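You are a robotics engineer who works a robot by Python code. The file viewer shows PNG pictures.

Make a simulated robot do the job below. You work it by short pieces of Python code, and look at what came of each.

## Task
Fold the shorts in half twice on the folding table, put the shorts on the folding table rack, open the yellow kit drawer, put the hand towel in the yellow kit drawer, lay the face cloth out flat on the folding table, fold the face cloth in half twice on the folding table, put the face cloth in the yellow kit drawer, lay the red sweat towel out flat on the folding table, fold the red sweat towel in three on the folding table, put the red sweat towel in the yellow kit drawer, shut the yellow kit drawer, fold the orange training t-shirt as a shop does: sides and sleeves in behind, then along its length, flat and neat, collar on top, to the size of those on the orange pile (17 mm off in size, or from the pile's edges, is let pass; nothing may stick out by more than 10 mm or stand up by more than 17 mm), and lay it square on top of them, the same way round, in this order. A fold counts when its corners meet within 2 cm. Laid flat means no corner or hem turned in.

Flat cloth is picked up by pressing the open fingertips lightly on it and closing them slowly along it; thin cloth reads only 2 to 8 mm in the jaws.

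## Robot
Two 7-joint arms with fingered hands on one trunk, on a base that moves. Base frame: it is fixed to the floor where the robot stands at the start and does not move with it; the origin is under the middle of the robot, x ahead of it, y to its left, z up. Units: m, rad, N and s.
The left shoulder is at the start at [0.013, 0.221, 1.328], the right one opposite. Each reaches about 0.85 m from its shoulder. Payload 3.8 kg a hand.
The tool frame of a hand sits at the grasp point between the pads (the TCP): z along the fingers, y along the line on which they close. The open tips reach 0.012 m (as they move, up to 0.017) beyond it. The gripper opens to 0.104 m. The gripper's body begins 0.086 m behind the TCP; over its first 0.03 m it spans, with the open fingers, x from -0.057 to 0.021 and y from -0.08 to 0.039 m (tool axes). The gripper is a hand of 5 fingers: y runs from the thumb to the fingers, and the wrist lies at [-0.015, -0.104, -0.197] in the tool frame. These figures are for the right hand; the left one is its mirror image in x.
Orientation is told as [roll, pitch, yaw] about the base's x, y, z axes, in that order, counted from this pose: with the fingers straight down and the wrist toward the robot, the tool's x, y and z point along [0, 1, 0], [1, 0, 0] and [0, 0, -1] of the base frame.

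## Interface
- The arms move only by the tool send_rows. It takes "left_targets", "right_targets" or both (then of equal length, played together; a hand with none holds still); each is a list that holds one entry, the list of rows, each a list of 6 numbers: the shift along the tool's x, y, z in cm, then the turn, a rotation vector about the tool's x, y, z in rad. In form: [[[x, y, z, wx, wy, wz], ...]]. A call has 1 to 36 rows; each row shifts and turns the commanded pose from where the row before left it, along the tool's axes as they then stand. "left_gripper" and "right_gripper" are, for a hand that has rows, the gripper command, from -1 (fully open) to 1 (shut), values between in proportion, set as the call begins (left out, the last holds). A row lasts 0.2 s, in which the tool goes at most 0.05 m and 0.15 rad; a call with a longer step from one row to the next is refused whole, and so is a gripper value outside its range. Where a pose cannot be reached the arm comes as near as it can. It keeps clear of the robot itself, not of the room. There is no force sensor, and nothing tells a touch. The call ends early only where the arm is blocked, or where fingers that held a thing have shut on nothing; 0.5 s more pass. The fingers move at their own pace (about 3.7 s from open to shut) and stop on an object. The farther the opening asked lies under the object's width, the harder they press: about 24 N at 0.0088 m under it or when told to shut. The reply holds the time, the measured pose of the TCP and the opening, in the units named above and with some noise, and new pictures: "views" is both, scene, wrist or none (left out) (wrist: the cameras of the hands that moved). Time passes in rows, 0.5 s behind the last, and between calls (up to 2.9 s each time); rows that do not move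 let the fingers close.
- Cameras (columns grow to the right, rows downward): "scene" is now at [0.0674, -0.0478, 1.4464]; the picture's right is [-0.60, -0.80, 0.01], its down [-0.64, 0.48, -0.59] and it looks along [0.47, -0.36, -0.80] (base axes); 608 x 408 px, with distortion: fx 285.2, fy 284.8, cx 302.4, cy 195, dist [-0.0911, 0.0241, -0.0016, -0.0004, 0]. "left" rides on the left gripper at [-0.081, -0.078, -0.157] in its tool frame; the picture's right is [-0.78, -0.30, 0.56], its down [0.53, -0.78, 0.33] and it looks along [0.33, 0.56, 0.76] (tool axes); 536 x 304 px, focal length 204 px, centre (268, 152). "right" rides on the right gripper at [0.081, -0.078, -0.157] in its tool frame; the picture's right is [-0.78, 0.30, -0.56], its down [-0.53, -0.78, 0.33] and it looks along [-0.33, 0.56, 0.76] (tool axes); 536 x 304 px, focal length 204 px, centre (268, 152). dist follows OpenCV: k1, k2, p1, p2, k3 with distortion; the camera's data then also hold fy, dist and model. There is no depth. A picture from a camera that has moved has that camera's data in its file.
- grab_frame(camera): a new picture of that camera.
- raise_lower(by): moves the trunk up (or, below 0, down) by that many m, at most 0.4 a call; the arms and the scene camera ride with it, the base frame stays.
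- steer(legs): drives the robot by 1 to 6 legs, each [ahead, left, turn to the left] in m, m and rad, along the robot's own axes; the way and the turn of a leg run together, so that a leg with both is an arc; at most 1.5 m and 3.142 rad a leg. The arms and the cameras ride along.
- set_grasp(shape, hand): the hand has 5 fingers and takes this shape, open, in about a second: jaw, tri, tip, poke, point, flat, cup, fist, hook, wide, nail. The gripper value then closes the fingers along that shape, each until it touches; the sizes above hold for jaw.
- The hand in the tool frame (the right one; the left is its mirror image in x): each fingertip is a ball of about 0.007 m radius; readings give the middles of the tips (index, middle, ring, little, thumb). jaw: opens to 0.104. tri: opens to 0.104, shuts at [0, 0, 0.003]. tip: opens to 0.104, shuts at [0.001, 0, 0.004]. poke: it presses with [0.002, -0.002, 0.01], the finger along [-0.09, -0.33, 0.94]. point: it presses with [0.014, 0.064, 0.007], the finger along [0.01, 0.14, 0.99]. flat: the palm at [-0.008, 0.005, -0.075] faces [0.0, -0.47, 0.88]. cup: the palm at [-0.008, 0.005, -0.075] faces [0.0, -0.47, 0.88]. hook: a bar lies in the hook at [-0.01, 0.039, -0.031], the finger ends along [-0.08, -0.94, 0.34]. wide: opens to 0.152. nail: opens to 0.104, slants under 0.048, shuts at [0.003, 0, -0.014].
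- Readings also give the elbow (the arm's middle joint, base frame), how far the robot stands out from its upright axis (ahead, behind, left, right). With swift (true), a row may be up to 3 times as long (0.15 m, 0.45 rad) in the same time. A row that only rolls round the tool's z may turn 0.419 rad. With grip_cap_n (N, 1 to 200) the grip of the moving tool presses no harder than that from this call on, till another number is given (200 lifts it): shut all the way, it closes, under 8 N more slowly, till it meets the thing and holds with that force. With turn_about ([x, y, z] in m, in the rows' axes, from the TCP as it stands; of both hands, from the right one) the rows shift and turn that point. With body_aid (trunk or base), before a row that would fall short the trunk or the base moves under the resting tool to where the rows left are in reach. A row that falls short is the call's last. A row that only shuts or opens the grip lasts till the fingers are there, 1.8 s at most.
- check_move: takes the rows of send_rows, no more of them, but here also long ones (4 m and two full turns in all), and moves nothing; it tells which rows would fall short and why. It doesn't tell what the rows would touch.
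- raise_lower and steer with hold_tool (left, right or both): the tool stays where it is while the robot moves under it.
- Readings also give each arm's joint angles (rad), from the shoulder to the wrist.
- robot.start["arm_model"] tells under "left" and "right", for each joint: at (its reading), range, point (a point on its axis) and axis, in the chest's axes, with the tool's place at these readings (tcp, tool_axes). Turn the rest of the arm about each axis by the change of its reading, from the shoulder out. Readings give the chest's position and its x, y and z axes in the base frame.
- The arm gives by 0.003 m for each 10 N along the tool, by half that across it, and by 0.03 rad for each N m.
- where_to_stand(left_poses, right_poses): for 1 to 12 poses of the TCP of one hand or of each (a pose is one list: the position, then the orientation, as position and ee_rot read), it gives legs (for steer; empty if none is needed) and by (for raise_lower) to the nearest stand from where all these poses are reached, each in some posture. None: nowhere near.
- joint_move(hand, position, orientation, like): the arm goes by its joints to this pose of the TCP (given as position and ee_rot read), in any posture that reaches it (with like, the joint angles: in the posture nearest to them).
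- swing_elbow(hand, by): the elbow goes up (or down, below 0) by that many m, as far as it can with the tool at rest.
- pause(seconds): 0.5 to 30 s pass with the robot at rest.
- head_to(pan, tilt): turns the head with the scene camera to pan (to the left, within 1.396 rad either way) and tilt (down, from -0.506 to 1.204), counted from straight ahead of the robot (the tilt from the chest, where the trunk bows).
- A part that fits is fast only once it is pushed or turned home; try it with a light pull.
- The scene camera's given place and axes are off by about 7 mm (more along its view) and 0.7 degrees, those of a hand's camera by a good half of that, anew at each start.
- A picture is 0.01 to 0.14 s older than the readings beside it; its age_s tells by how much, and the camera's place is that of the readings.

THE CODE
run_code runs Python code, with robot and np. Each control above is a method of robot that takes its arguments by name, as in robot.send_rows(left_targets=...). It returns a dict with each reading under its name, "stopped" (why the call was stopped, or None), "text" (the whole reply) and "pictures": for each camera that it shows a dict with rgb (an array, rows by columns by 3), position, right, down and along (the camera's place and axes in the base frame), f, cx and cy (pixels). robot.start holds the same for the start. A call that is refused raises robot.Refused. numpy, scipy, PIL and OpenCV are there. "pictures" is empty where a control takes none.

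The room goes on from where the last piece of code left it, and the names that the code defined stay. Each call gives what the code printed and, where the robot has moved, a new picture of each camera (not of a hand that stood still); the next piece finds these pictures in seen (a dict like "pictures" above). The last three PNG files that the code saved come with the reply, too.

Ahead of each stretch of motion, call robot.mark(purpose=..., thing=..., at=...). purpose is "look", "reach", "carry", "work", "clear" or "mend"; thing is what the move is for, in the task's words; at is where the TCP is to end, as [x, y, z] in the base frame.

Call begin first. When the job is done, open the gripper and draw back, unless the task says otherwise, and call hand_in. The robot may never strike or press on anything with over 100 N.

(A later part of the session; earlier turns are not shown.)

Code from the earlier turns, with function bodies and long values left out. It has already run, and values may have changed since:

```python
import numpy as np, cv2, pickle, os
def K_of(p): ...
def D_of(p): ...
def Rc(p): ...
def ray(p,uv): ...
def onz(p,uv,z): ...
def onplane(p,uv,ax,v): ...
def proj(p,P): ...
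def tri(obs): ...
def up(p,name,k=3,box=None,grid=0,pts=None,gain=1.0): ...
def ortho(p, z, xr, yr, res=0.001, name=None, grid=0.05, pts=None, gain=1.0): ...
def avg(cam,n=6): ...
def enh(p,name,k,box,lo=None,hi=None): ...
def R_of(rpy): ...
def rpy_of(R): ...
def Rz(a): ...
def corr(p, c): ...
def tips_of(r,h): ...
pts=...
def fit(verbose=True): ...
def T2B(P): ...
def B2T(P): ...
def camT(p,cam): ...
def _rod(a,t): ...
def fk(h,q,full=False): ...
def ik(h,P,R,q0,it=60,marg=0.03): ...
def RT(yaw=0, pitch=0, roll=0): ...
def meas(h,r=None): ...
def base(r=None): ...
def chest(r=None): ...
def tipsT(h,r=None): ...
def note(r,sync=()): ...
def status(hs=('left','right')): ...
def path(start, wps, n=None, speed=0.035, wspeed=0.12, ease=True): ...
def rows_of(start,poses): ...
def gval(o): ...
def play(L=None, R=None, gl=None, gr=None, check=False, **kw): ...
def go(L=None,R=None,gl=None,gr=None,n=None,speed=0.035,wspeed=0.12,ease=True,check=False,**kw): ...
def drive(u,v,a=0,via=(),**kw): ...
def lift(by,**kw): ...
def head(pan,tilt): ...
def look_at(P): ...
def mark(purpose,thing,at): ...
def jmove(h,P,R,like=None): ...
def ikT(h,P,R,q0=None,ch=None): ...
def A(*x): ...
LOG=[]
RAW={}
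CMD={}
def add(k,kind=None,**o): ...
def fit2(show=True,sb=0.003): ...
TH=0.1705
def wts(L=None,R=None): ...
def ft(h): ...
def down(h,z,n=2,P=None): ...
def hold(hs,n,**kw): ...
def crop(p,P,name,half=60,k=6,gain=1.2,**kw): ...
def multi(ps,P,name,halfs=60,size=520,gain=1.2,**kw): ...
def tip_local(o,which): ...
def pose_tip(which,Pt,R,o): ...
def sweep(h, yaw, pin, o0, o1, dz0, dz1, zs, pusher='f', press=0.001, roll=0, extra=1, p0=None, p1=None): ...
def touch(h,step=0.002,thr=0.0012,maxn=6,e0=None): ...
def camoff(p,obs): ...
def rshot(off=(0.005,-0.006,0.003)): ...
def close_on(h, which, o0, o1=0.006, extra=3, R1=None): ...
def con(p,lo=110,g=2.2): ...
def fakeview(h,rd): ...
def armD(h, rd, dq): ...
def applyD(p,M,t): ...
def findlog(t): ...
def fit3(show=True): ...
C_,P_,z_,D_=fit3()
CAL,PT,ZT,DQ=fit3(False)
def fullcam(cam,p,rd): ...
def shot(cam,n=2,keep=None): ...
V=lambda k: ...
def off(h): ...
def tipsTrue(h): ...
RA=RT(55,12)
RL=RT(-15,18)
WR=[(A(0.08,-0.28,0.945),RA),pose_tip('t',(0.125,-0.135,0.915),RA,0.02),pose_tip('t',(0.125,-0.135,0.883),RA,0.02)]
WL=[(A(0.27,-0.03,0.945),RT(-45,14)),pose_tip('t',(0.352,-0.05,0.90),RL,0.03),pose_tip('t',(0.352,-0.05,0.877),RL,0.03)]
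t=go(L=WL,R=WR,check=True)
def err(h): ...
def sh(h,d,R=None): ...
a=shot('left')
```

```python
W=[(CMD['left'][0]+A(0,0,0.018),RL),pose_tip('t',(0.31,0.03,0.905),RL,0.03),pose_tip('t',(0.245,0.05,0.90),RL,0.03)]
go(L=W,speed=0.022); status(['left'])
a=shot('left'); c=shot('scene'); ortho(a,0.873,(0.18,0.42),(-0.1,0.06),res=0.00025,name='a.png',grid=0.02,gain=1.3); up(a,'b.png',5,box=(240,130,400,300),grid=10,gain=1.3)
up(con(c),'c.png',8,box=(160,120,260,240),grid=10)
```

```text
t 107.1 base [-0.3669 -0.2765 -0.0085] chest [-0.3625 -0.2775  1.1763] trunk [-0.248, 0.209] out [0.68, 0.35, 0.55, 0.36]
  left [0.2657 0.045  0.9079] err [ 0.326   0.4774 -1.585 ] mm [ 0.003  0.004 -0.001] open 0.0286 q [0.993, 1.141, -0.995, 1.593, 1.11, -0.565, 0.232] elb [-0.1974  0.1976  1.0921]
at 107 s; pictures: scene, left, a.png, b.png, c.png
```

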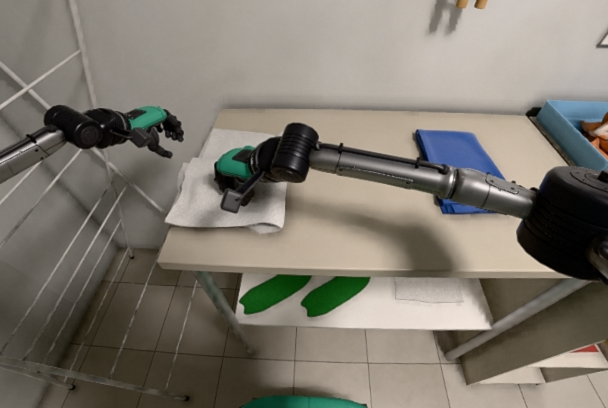

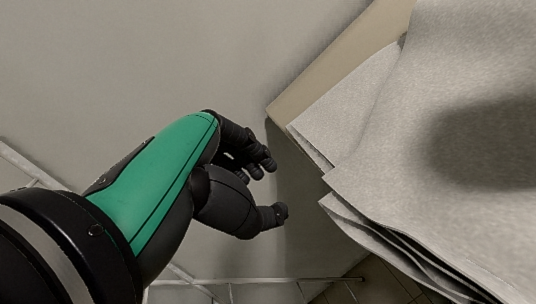

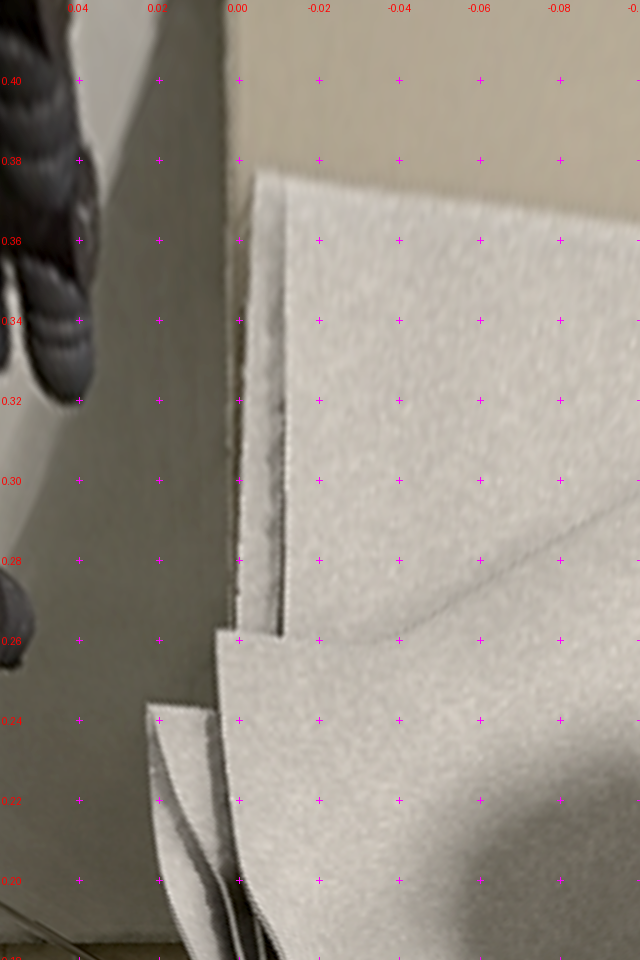

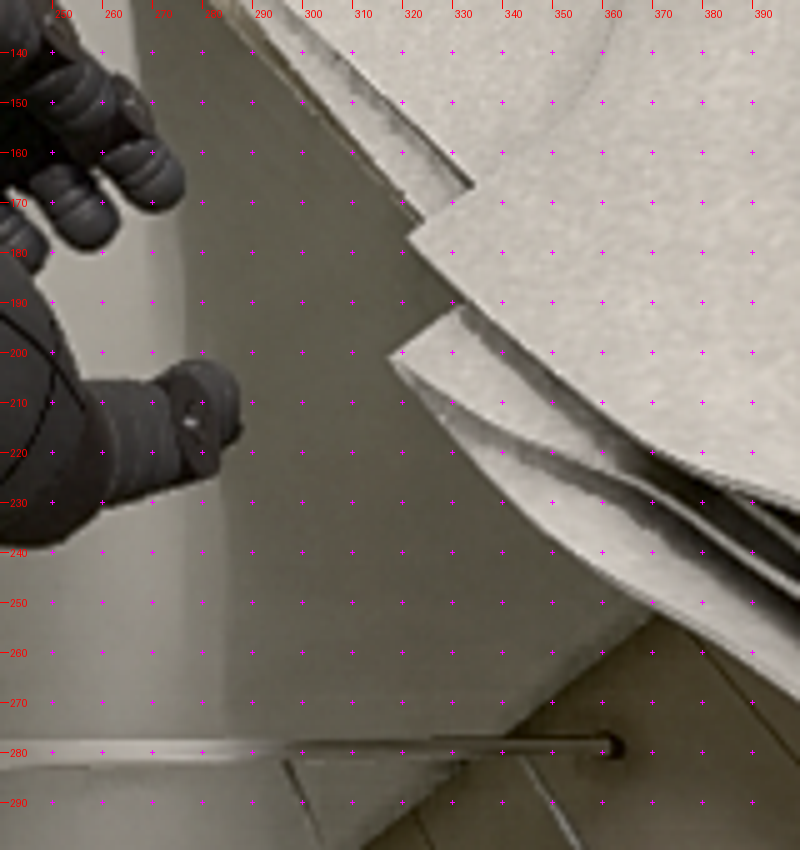

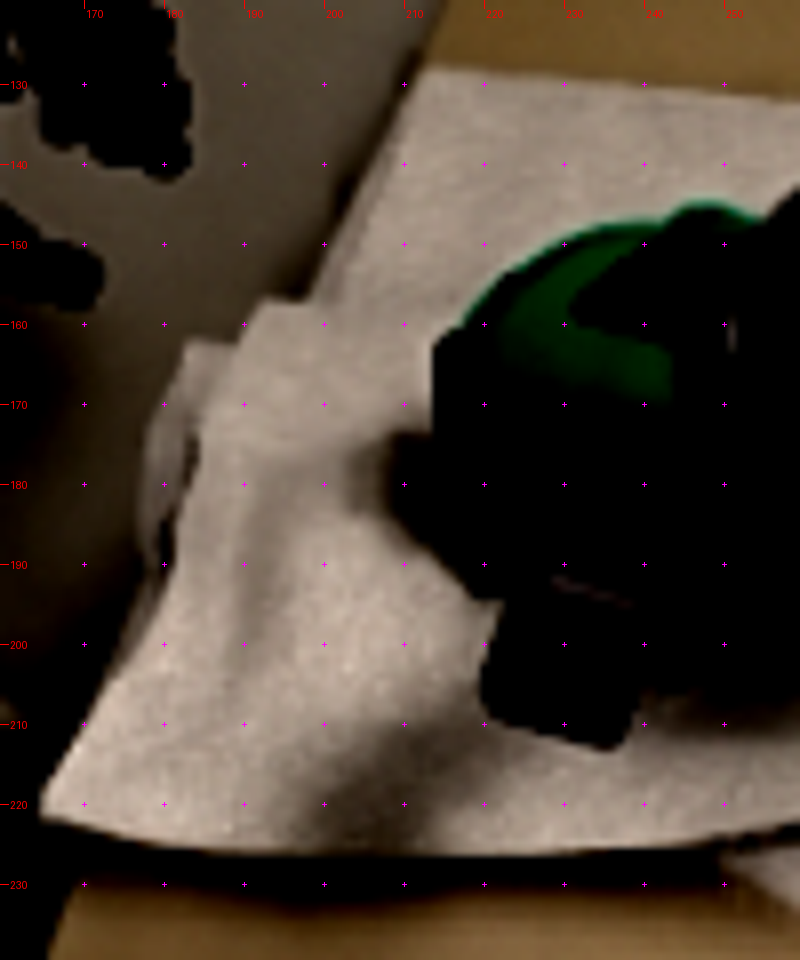

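```python
Pi,e=tri([(a,(317,200.7)),(c,(182.5,162))]); Pt_,e2=tri([(a,(320.7,176.7)),(c,(192,156.7))]); print(Pi,e,Pt_,e2)
z=float(np.clip(Pi[2],0.868,0.878))+0.003
W=[pose_tip('t',(0.228,0.04,z+0.002),RL,0.03),pose_tip('t',(0.229,0.031,z),RL,0.03),pose_tip('t',(0.241,0.011,z),RL,0.03)]
go(L=W,speed=0.008); print(tipsTrue('left')[4])
a=shot('left'); c=shot('scene'); ortho(a,0.873,(0.18,0.32),(-0.08,0.06),res=0.00025,name='a.png',grid=0.02,gain=1.3); up(a,'b.png',5,box=(240,130,400,300),grid=10,gain=1.3)
```

```text
[0.2394 0.0221 0.8799] [array([ 0. , -0.1]), array([-0.,  0.])] [0.2577 0.0055 0.8797] [array([-0.2, -0.5]), array([-0.1,  0.2])]
[0.2412 0.0133 0.878 ]
at 109 s; pictures: scene, left, a.png, b.png
```

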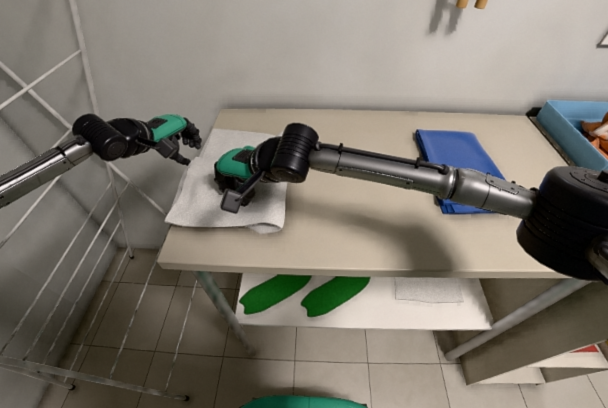

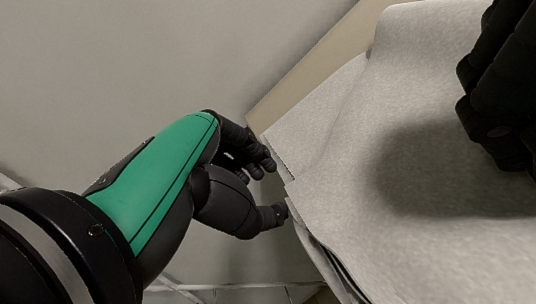

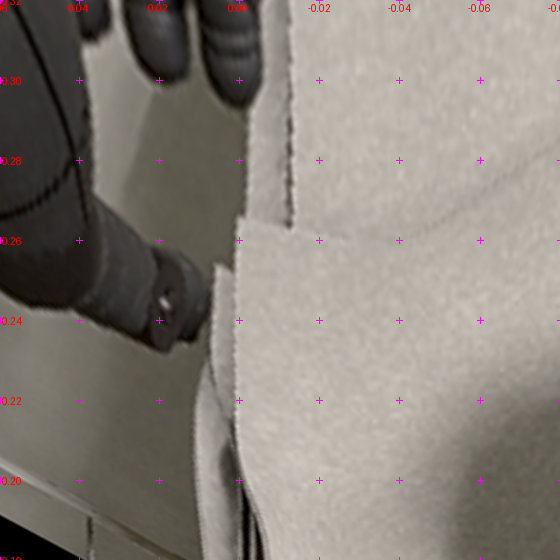

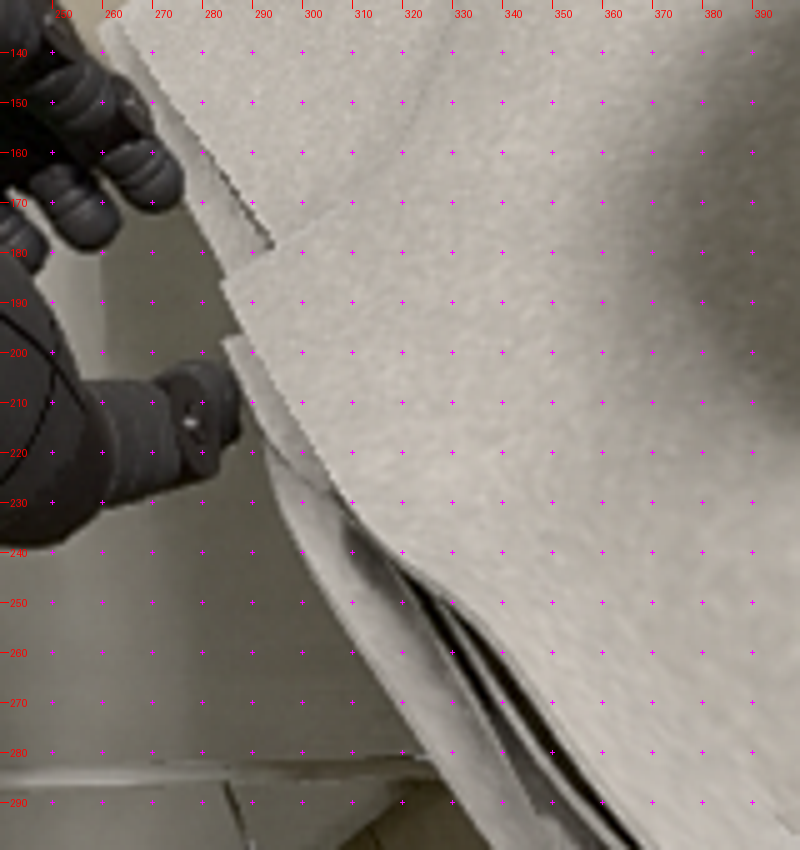

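```python
mark('clear','shorts',[0.15,0.02,0.94])
WL=[(CMD['left'][0]+A(-0.003,0.02,0.003),RL),(A(0.22,0.055,0.93),RT(-12,10)),(A(0.15,0.02,0.945),RT(-10,0))]
WR=[(CMD['right'][0]+A(0,0,0.03),RA),(A(0.09,-0.30,0.95),RT(45,12)),(A(0.06,-0.50,0.98),RT(40,10))]
t=go(L=WL,R=WR,check=True)
if 'every row' in t:
    go(L=WL,R=WR,speed=0.03); status()
    a=shot('left'); c=shot('scene'); ortho(a,0.875,(0.03,0.42),(-0.25,0.06),res=0.0004,name='a.png',grid=0.02,gain=1.3)
    ortho(con(c,90,1.8),0.876,(0.03,0.42),(-0.30,0.06),res=0.0005,name='b.png',grid=0.02)
```

```text
check: every row is in reach
left fingertips at the last pose, as now bent (base frame): [[0.56, 0.121, 0.94], [0.56, 0.138, 0.94], [0.562, 0.154, 0.944], [0.564, 0.17, 0.956], [0.515, 0.127, 0.941]]
right fingertips at the last pose, as now bent (base frame): [[0.544, -0.384, 0.979], [0.557, -0.395, 0.979], [0.569, -0.405, 0.982], [0.581, -0.417, 0.995], [0.526, -0.415, 0.974]]
t 113.6 base [-0.3669 -0.2765 -0.0085] chest [-0.3618 -0.2771  1.1748] trunk [-0.248, 0.209] out [0.58, 0.35, 0.57, 0.58]
  left [0.151  0.0215 0.9436] err [ 0.9625  1.5451 -1.4   ] mm [0.001 0.005 0.   ] open 0.0284 q [1.033, 1.323, -0.934, 1.986, 1.133, -1.056, 0.515] elb [-0.2323  0.2199  1.1271]
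  right [ 0.0599 -0.4997  0.9805] err [-0.0938  0.3376  0.5   ] mm [-0.001 -0.002  0.004] open 0.0208 q [1.344, 1.593, -1.278, 2.311, 1.529, -0.709, 0.016] elb [-0.3028 -0.7909  1.1709]
at 114 s; pictures: scene, right, left, a.png, b.png
```

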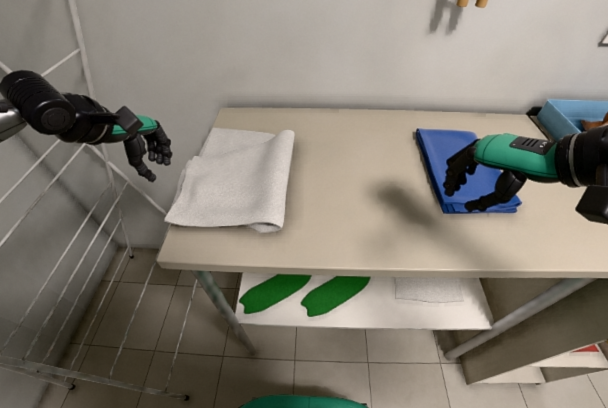

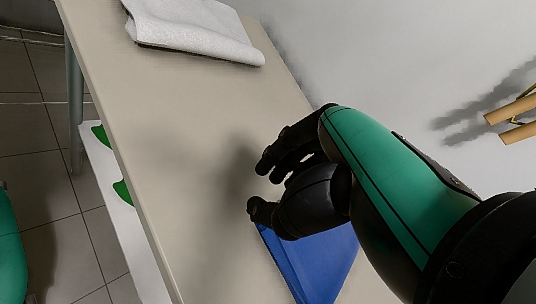

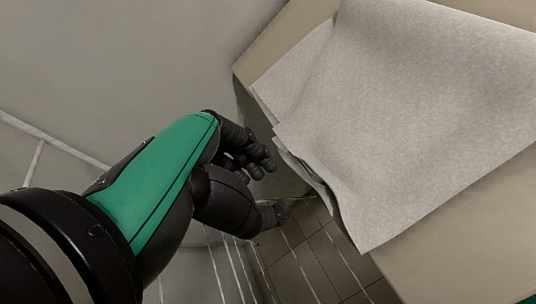

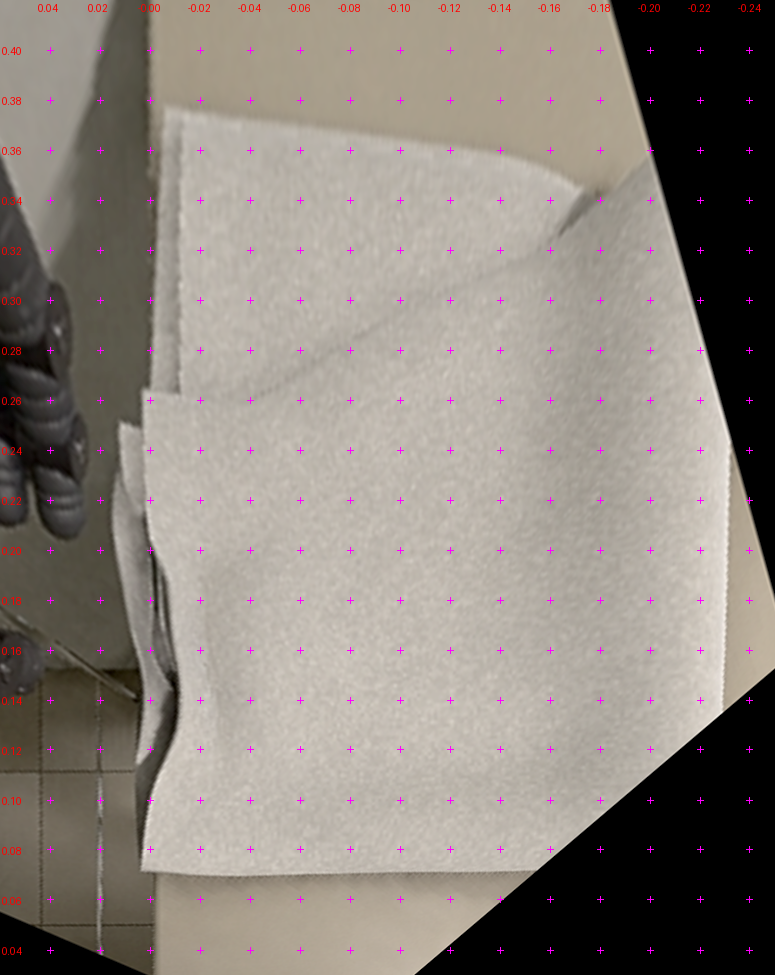

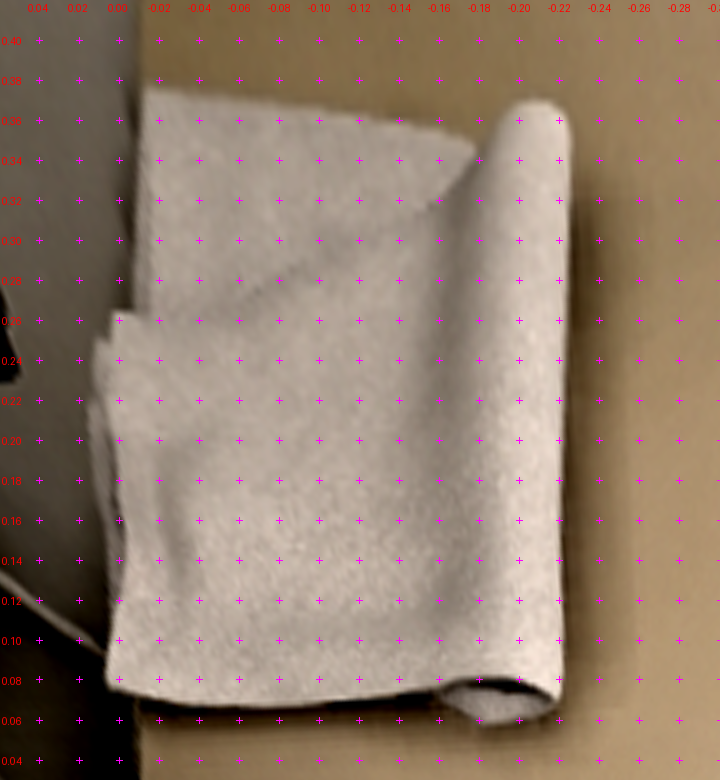

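```python
mark('reach','shorts',[0.125,-0.11,0.883])
Rg=RT(0,-8); o=0.029
W=[pose_tip('f',(0.148,-0.09,0.925),Rg,o),pose_tip('f',(0.146,-0.111,0.90),Rg,o),pose_tip('f',(0.146,-0.111,0.8785),Rg,o)]
W2=[pose_tip('f',(0.008,-0.111,0.8785),Rg,o)]
t=go(L=W+W2,check=True)
if 'every row' in t:
    go(L=W,speed=0.022); print(err('left'),tipsTrue('left')[:,2]-0.007)
    if err('left')[2]<-0.3: go(L=sh('left',(0,0,-0.002)),n=1); print(err('left'))
    mark('carry','shorts',[-0.01,-0.11,0.883])
    go(L=sh('left',(-0.138,0,0)),speed=0.015); status(['left'])
    a=shot('left'); c=shot('scene'); ortho(con(c,90,1.8),0.876,(-0.1,0.32),(-0.30,0.06),res=0.0005,name='b.png',grid=0.02)
```

```text
check: left hand would fall short: row 11 (row 11: joint 4 at its end (1 is at the shoulder); short by 0.004 m and 0.0 rad; the last pose is in reach with the trunk moved by 0.05 m; with body_aid the robot looks for a place from which the rows are in reach)
left fingertips at the last pose, as now bent (base frame): [[0.42, -0.032, 0.878], [0.418, -0.015, 0.878], [0.416, 0.001, 0.882], [0.417, 0.017, 0.894], [0.376, -0.034, 0.885]]
at 114 s; pictures: scene
```

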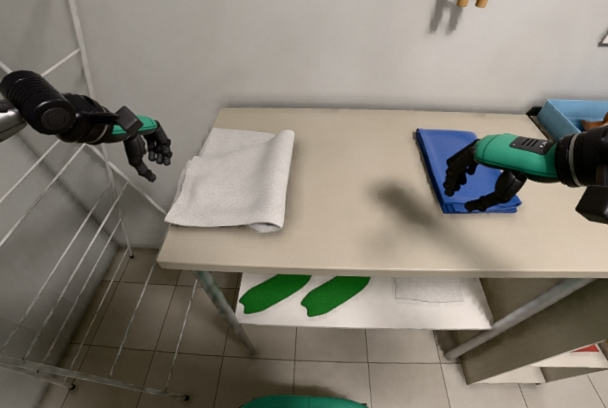

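```python
go(L=W,speed=0.022); print(err('left'),tipsTrue('left')[:,2]-0.007)
if err('left')[2]<-0.3: go(L=sh('left',(0,0,-0.002)),n=1); print(err('left'))
mark('carry','shorts',[-0.01,-0.11,0.883])
b0=base(); cl=CMD['left']; m0=meas('left')[0]
r=drive(b0[0]-0.136,b0[1],np.degrees(b0[2])); CMD['left']=(cl[0]+(meas('left')[0]-m0)*A(1,1,0),cl[1]); status(); print(tipsTrue('left'))
a=shot('left'); c=shot('scene'); ortho(con(c,90,1.8),0.876,(-0.1,0.32),(-0.30,0.06),res=0.0005,name='b.png',grid=0.02)
```

```text
[ 0.5  1.  -0.3] [0.8701 0.8714 0.8744 0.8859 0.8768]
t 118.0 base [-0.5029 -0.2781 -0.0075] chest [-0.4997 -0.2777  1.176 ] trunk [-0.248, 0.208] out [0.55, 0.36, 0.52, 0.58]
  left [-0.013  -0.1102  0.8844] err [ 0.4841  0.9834 -1.1925] mm [ 0.002  0.    -0.003] open 0.0282 q [1.082, 0.949, -1.121, 2.026, 0.817, -1.389, 1.009] elb [-0.2917  0.163   1.0741]
  right [-0.0788 -0.5007  0.9799] err [0. 0. 0.] mm [0. 0. 0.] open 0.0208 q [1.34, 1.593, -1.279, 2.314, 1.518, -0.709, 0.033] elb [-0.4419 -0.7922  1.1722]
[[ 0.0074 -0.1156  0.876 ]
 [ 0.0086 -0.0978  0.8767]
 [ 0.0096 -0.0817  0.8804]
 [ 0.014  -0.0668  0.8919]
 [-0.0356 -0.1095  0.8827]]
at 118 s; pictures: scene, right, left, b.png
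```

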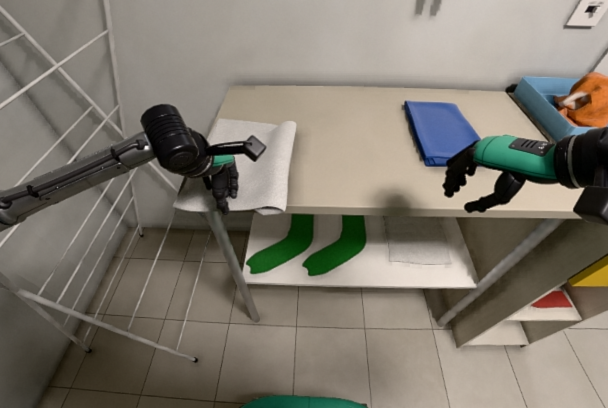

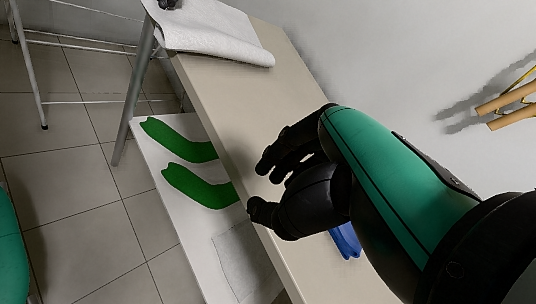

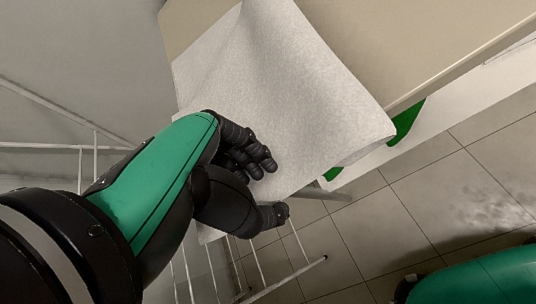

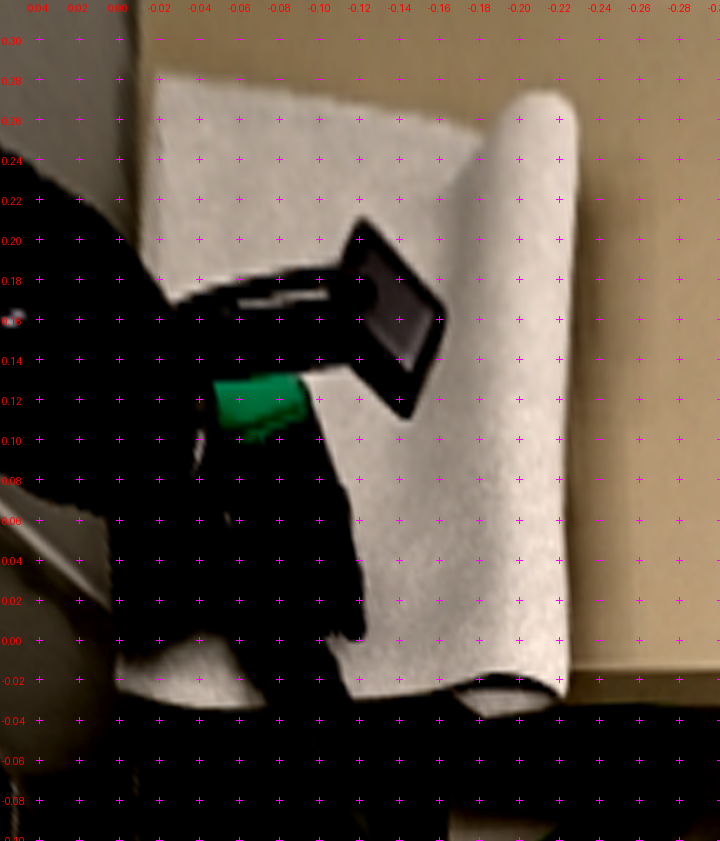

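```python
b=shot('right'); ortho(c,0.40,(-0.05,0.5),(-0.95,0.02),res=0.0008,name='a.png',gain=1.3); ortho(b,0.40,(-0.05,0.5),(-0.95,0.02),res=0.0008,name='b.png',gain=1.3)
ortho(a,0.872,(-0.08,0.3),(-0.26,0.04),res=0.0005,name='c.png',grid=0.02,gain=1.3)
```

```text
at 118 s; pictures: a.png, b.png, c.png
```

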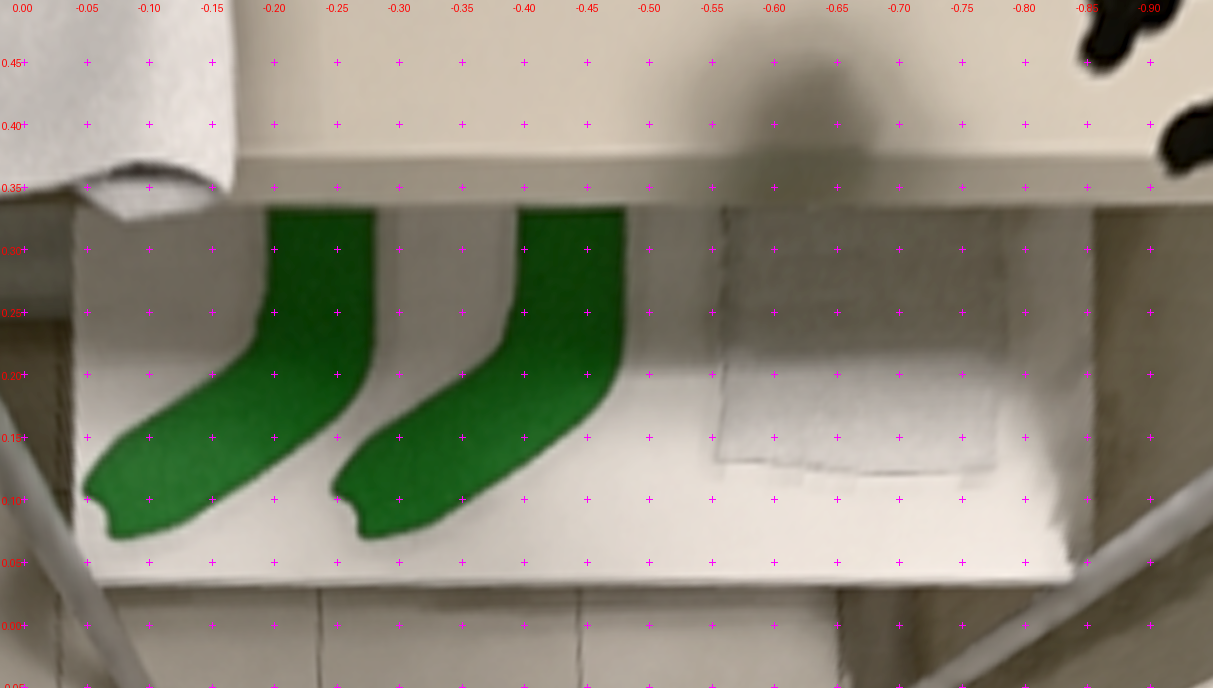

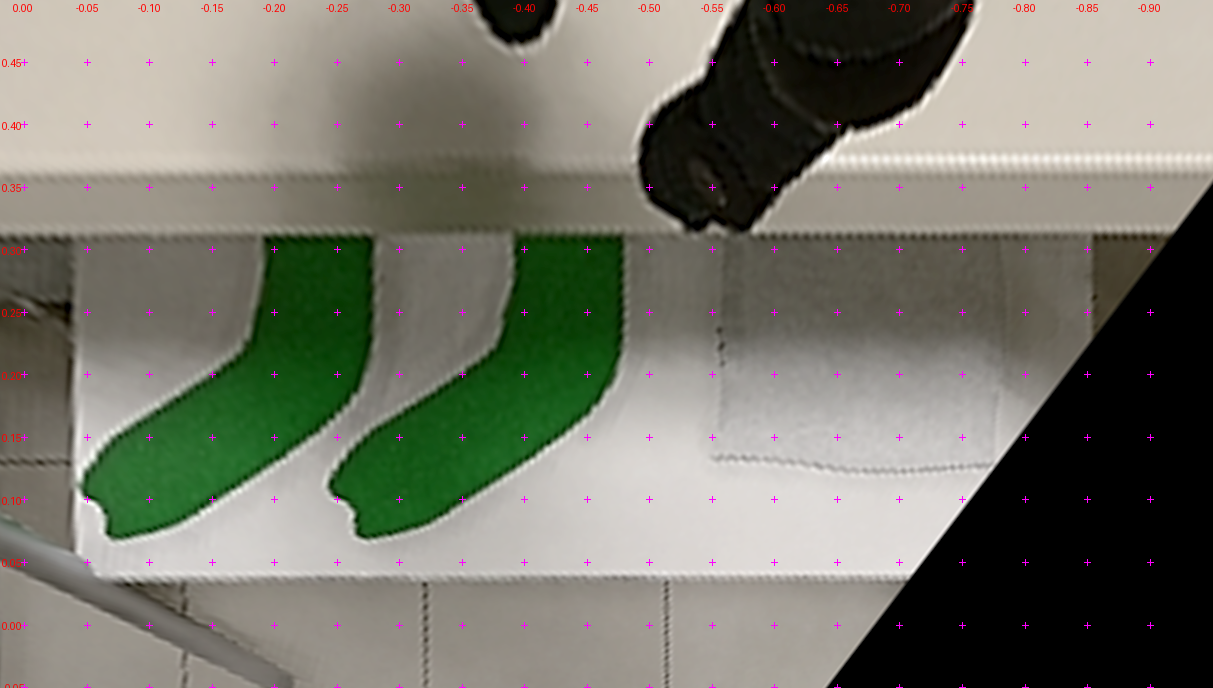

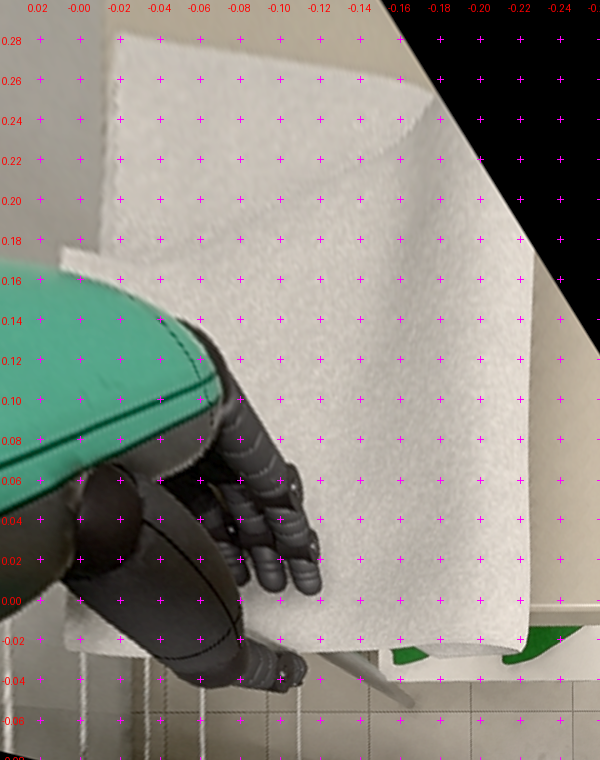

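```python
P,R=CMD['left']
go(L=[(P+A(0.004,0,0.014),R),(P+A(0.046,0,0.014),R),(P+A(0.050,0,-0.002),R)],speed=0.018); print(err('left'),tipsTrue('left')[:,2]-0.007)
go(L=sh('left',(-0.049,0,0)),speed=0.012); print(err('left'))
a=shot('left'); b=shot('right'); ortho(a,0.872,(-0.1,0.3),(-0.26,0.04),res=0.0005,name='c.png',grid=0.02,gain=1.3); up(b,'a.png',6,box=(110,0,300,100),grid=10)
```

```text
[0.2 0.3 0.9] [0.869  0.8702 0.8735 0.885  0.8756]
[1.9 0.9 0.9]
at 121 s; pictures: scene, c.png, a.png
```

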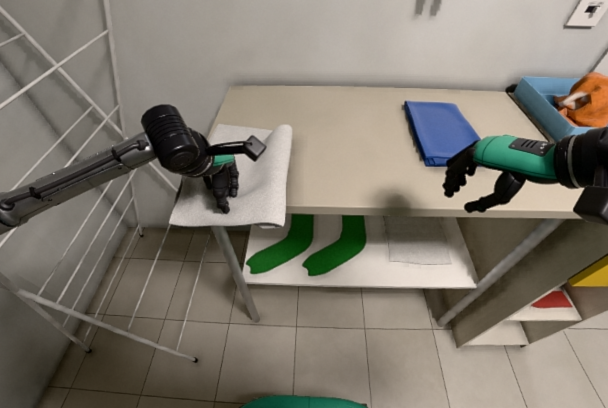

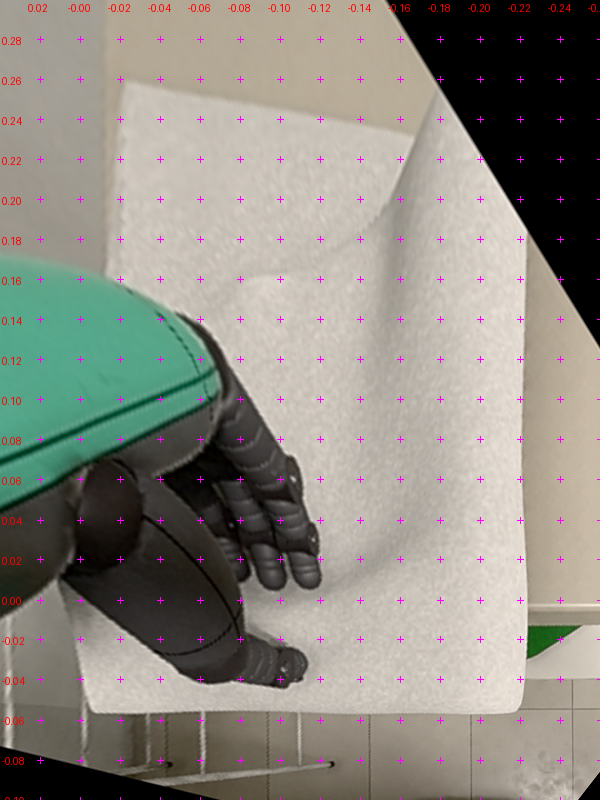

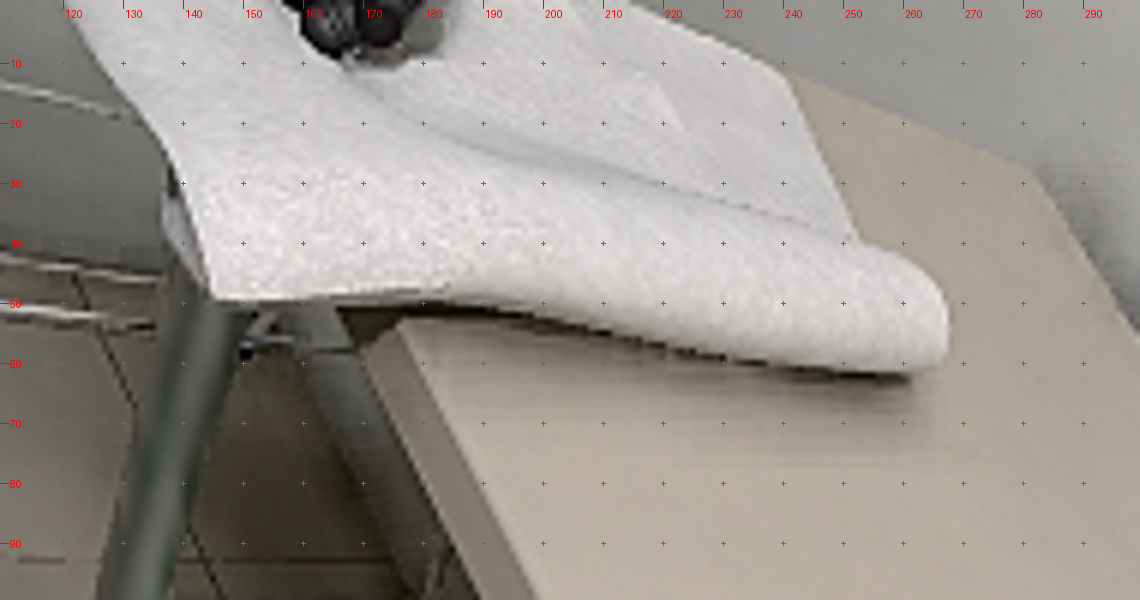

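```python
mark('reach','shorts',[-0.005,-0.12,0.872])
P,R=CMD['left']; o=0.085; Rg=RT(0,72)
W=[(P+A(-0.003,0,0.028),R),pose_tip('t',(-0.095,-0.115,0.885),RT(0,30),0.06),pose_tip('t',(-0.09,-0.12,0.82),RT(0,62),o),pose_tip('t',(-0.06,-0.122,0.812),Rg,o),pose_tip('t',(-0.014,-0.122,0.814),Rg,o)]
t=go(L=W,check=True)
if 'every row' in t:
    go(L=W,gl=gval(o),speed=0.022); status(['left']); print(tipsTrue('left'))
    a=shot('left'); b=shot('right'); c=shot('scene'); multi([a,b,c],A(-0.02,-0.12,0.865),'a.png',[120,70,70],size=520)
```

```text
check: every row is in reach
left fingertips at the last pose, as now bent (base frame): [[0.425, -0.043, 0.882], [0.42, -0.026, 0.882], [0.416, -0.011, 0.884], [0.402, 0.003, 0.89], [0.41, -0.04, 0.839]]
t 125.7 base [-0.5027 -0.2781 -0.0075] chest [-0.5002 -0.2777  1.1758] trunk [-0.248, 0.208] out [0.53, 0.36, 0.5, 0.58]
  left [-0.0003 -0.1218  0.8623] err [ 0.4256  0.2406 -0.5009] mm [-0.003 -0.    -0.001] open 0.0856 q [0.614, 0.871, -1.449, 1.838, -1.393, -1.367, 2.147] elb [-0.3525  0.1464  0.988 ]
[[ 0.0184 -0.1271  0.908 ]
 [ 0.0179 -0.1112  0.9074]
 [ 0.0147 -0.0947  0.9087]
 [-0.0004 -0.0785  0.9137]
 [-0.0139 -0.1222  0.8131]]
at 126 s; pictures: scene, left, a.png
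```

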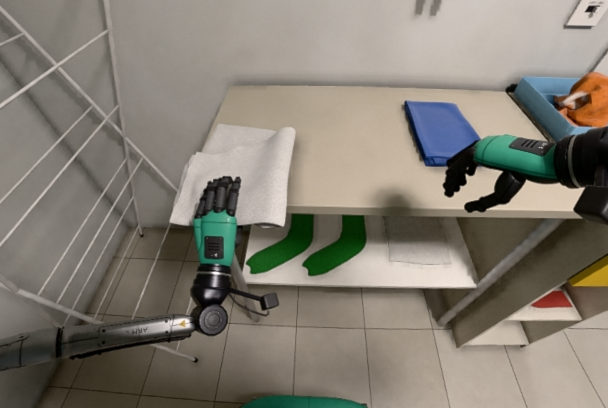

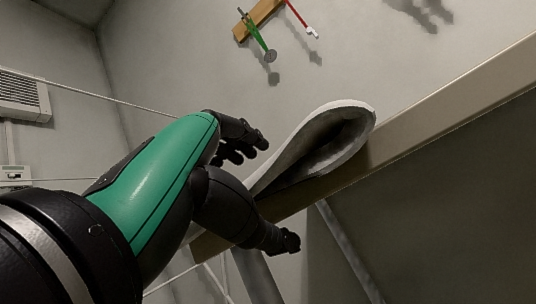

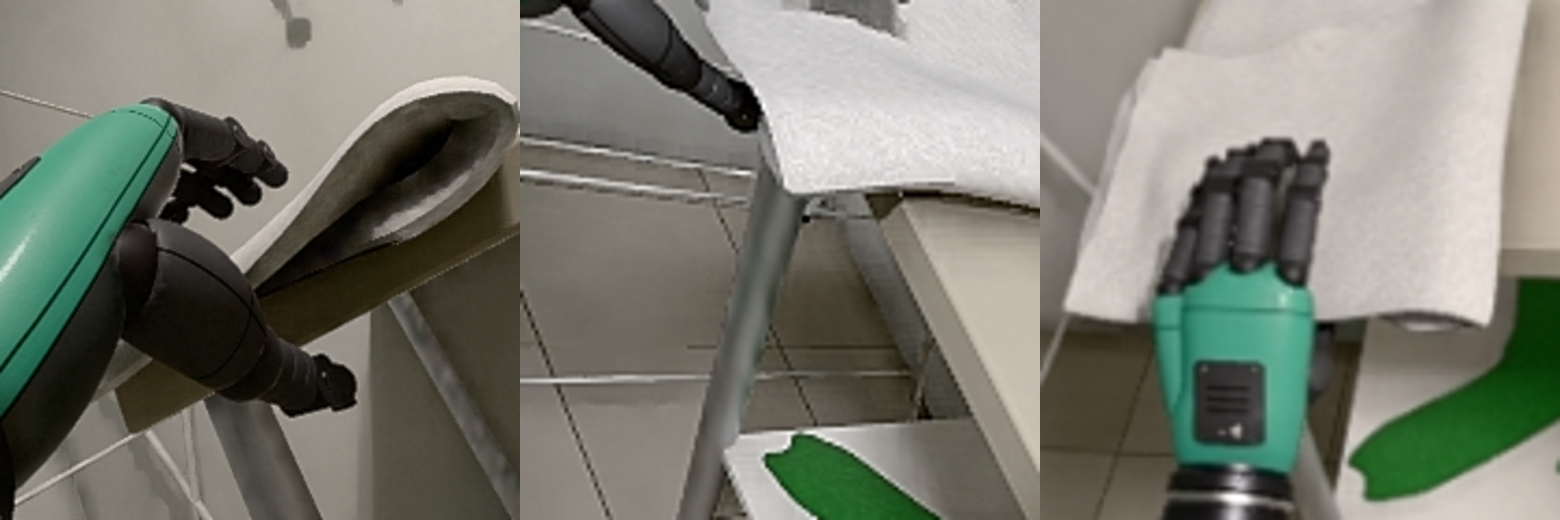

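```python
P,R=CMD['left']
Lp=[(P+A(-0.009,0,0.006)*min(1,i/10),R) for i in range(1,17)]
play(L=Lp,gl=1.0,grip_cap_n=20); ft('left'); print(tipsTrue('left'),err('left'))
mark('carry','shorts',[0.10,-0.41,0.42])
go(L=[(CMD['left'][0]+A(0,0,0.05),RT(0,64))],n=5); ft('left')
a=shot('left'); b=shot('right'); c=shot('scene'); multi([a,b,c],A(-0.0,-0.12,0.90),'a.png',[120,70,80],size=520)
```

```text
left open 0.0 tips [[-0.0041, 0.0062, 0.005], [0.0107, 0.0063, 0.0051], [0.0283, 0.0044, 0.0016], [0.0431, 0.0022, -0.0121], [0.0011, -0.0127, 0.003]] lowest [0.869  0.8691 0.8684 0.8704 0.8516]
[[-0.0026 -0.1256  0.875 ]
 [-0.0024 -0.1108  0.8751]
 [-0.0064 -0.0932  0.8744]
 [-0.0201 -0.0784  0.8764]
 [-0.0102 -0.1204  0.8576]] [1.4 0.6 2.8]
left open 0.0 tips [[-0.0066, 0.0058, 0.0054], [0.0105, 0.0059, 0.0049], [0.0282, 0.0023, 0.0009], [0.0431, 0.0022, -0.0121], [-0.0011, -0.0125, 0.0034]] lowest [0.9133 0.9137 0.9122 0.9179 0.8978]
at 131 s; pictures: scene, left, a.png
```

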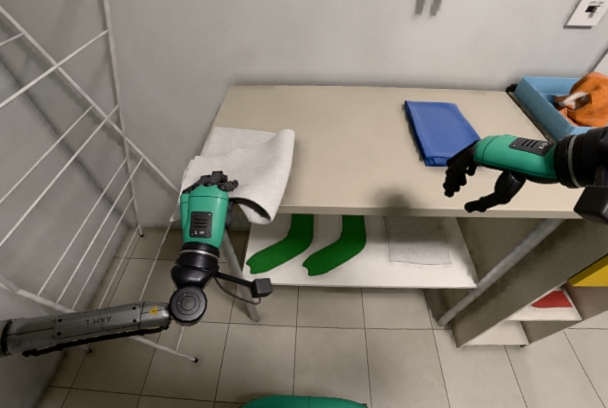

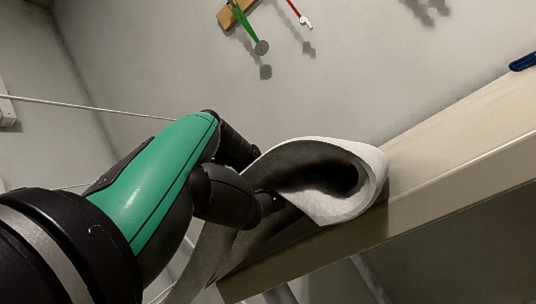

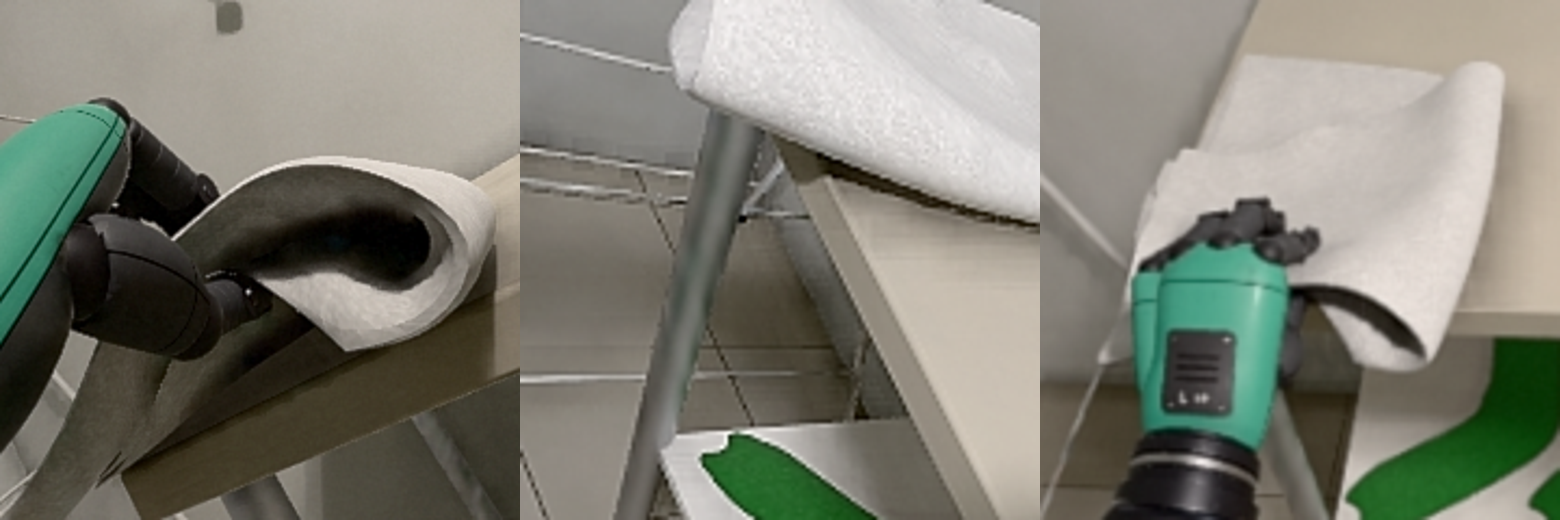

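```python
a=shot('left',4); up(a,'a.png',6,box=(160,120,400,304),gain=2.0)
```

```text
at 131 s; pictures: a.png
```

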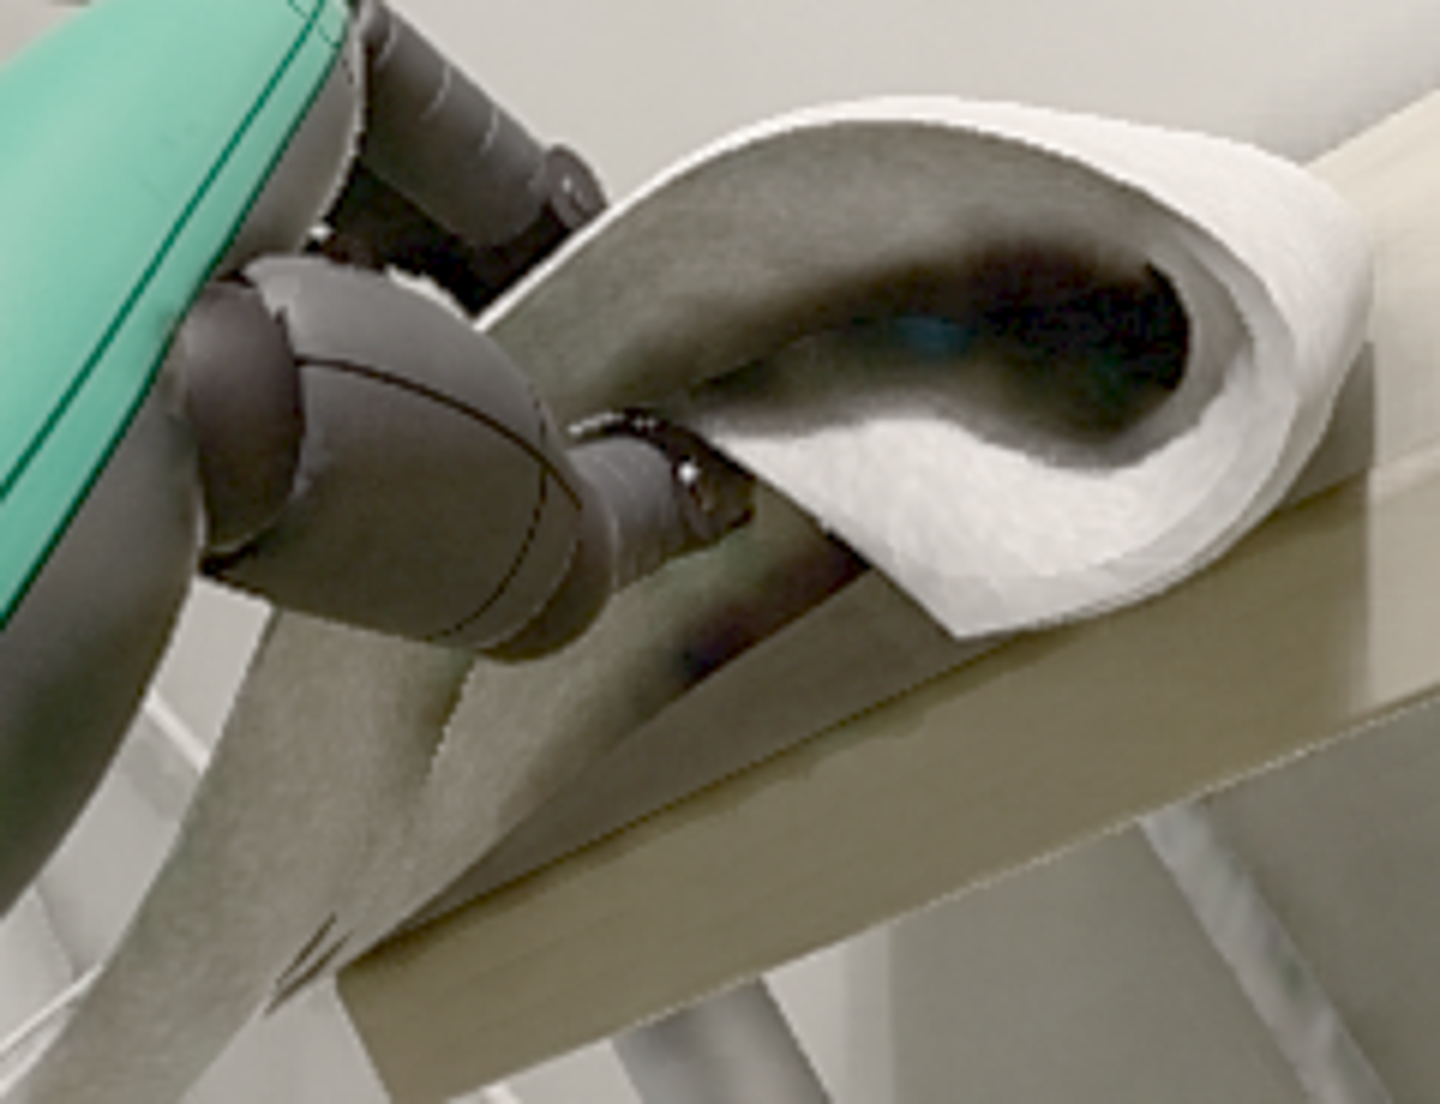

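```python
WL=[(A(0.0,-0.125,1.0),RT(0,55)),(A(-0.03,-0.13,1.10),RT(0,48)),(A(-0.055,-0.135,1.17),RT(0,45))]
WR=[(A(-0.13,-0.54,0.91),RT(25,22)),(A(-0.18,-0.57,0.82),RT(10,40))]
t=go(L=WL,R=WR,check=True)
if 'every row' in t:
    go(L=WL,R=WR,speed=0.02); status(); ft('left')
    a=shot('left'); c=shot('scene'); up(a,'a.png',3,gain=1.6); crop(c,A(-0.03,-0.13,1.03),'b.png',130,4)
```

```text
check: left hand would fall short: row 6, 7, 8, 9, 10 (row 6: joint 4 at its end (1 is at the shoulder); short by 0.033 m and 0.035 rad; the last pose is in reach with the trunk moved by -0.15 m; with body_aid the robot looks for a place from which the rows are in reach)
left fingertips at the last pose, as now bent (base frame): [[0.371, -0.066, 1.17], [0.367, -0.049, 1.17], [0.36, -0.033, 1.17], [0.348, -0.02, 1.18], [0.355, -0.063, 1.158]]
right fingertips at the last pose, as now bent (base frame): [[0.325, -0.501, 0.828], [0.33, -0.517, 0.828], [0.335, -0.532, 0.831], [0.333, -0.55, 0.842], [0.301, -0.516, 0.807]]
at 131 s; pictures: scene
```

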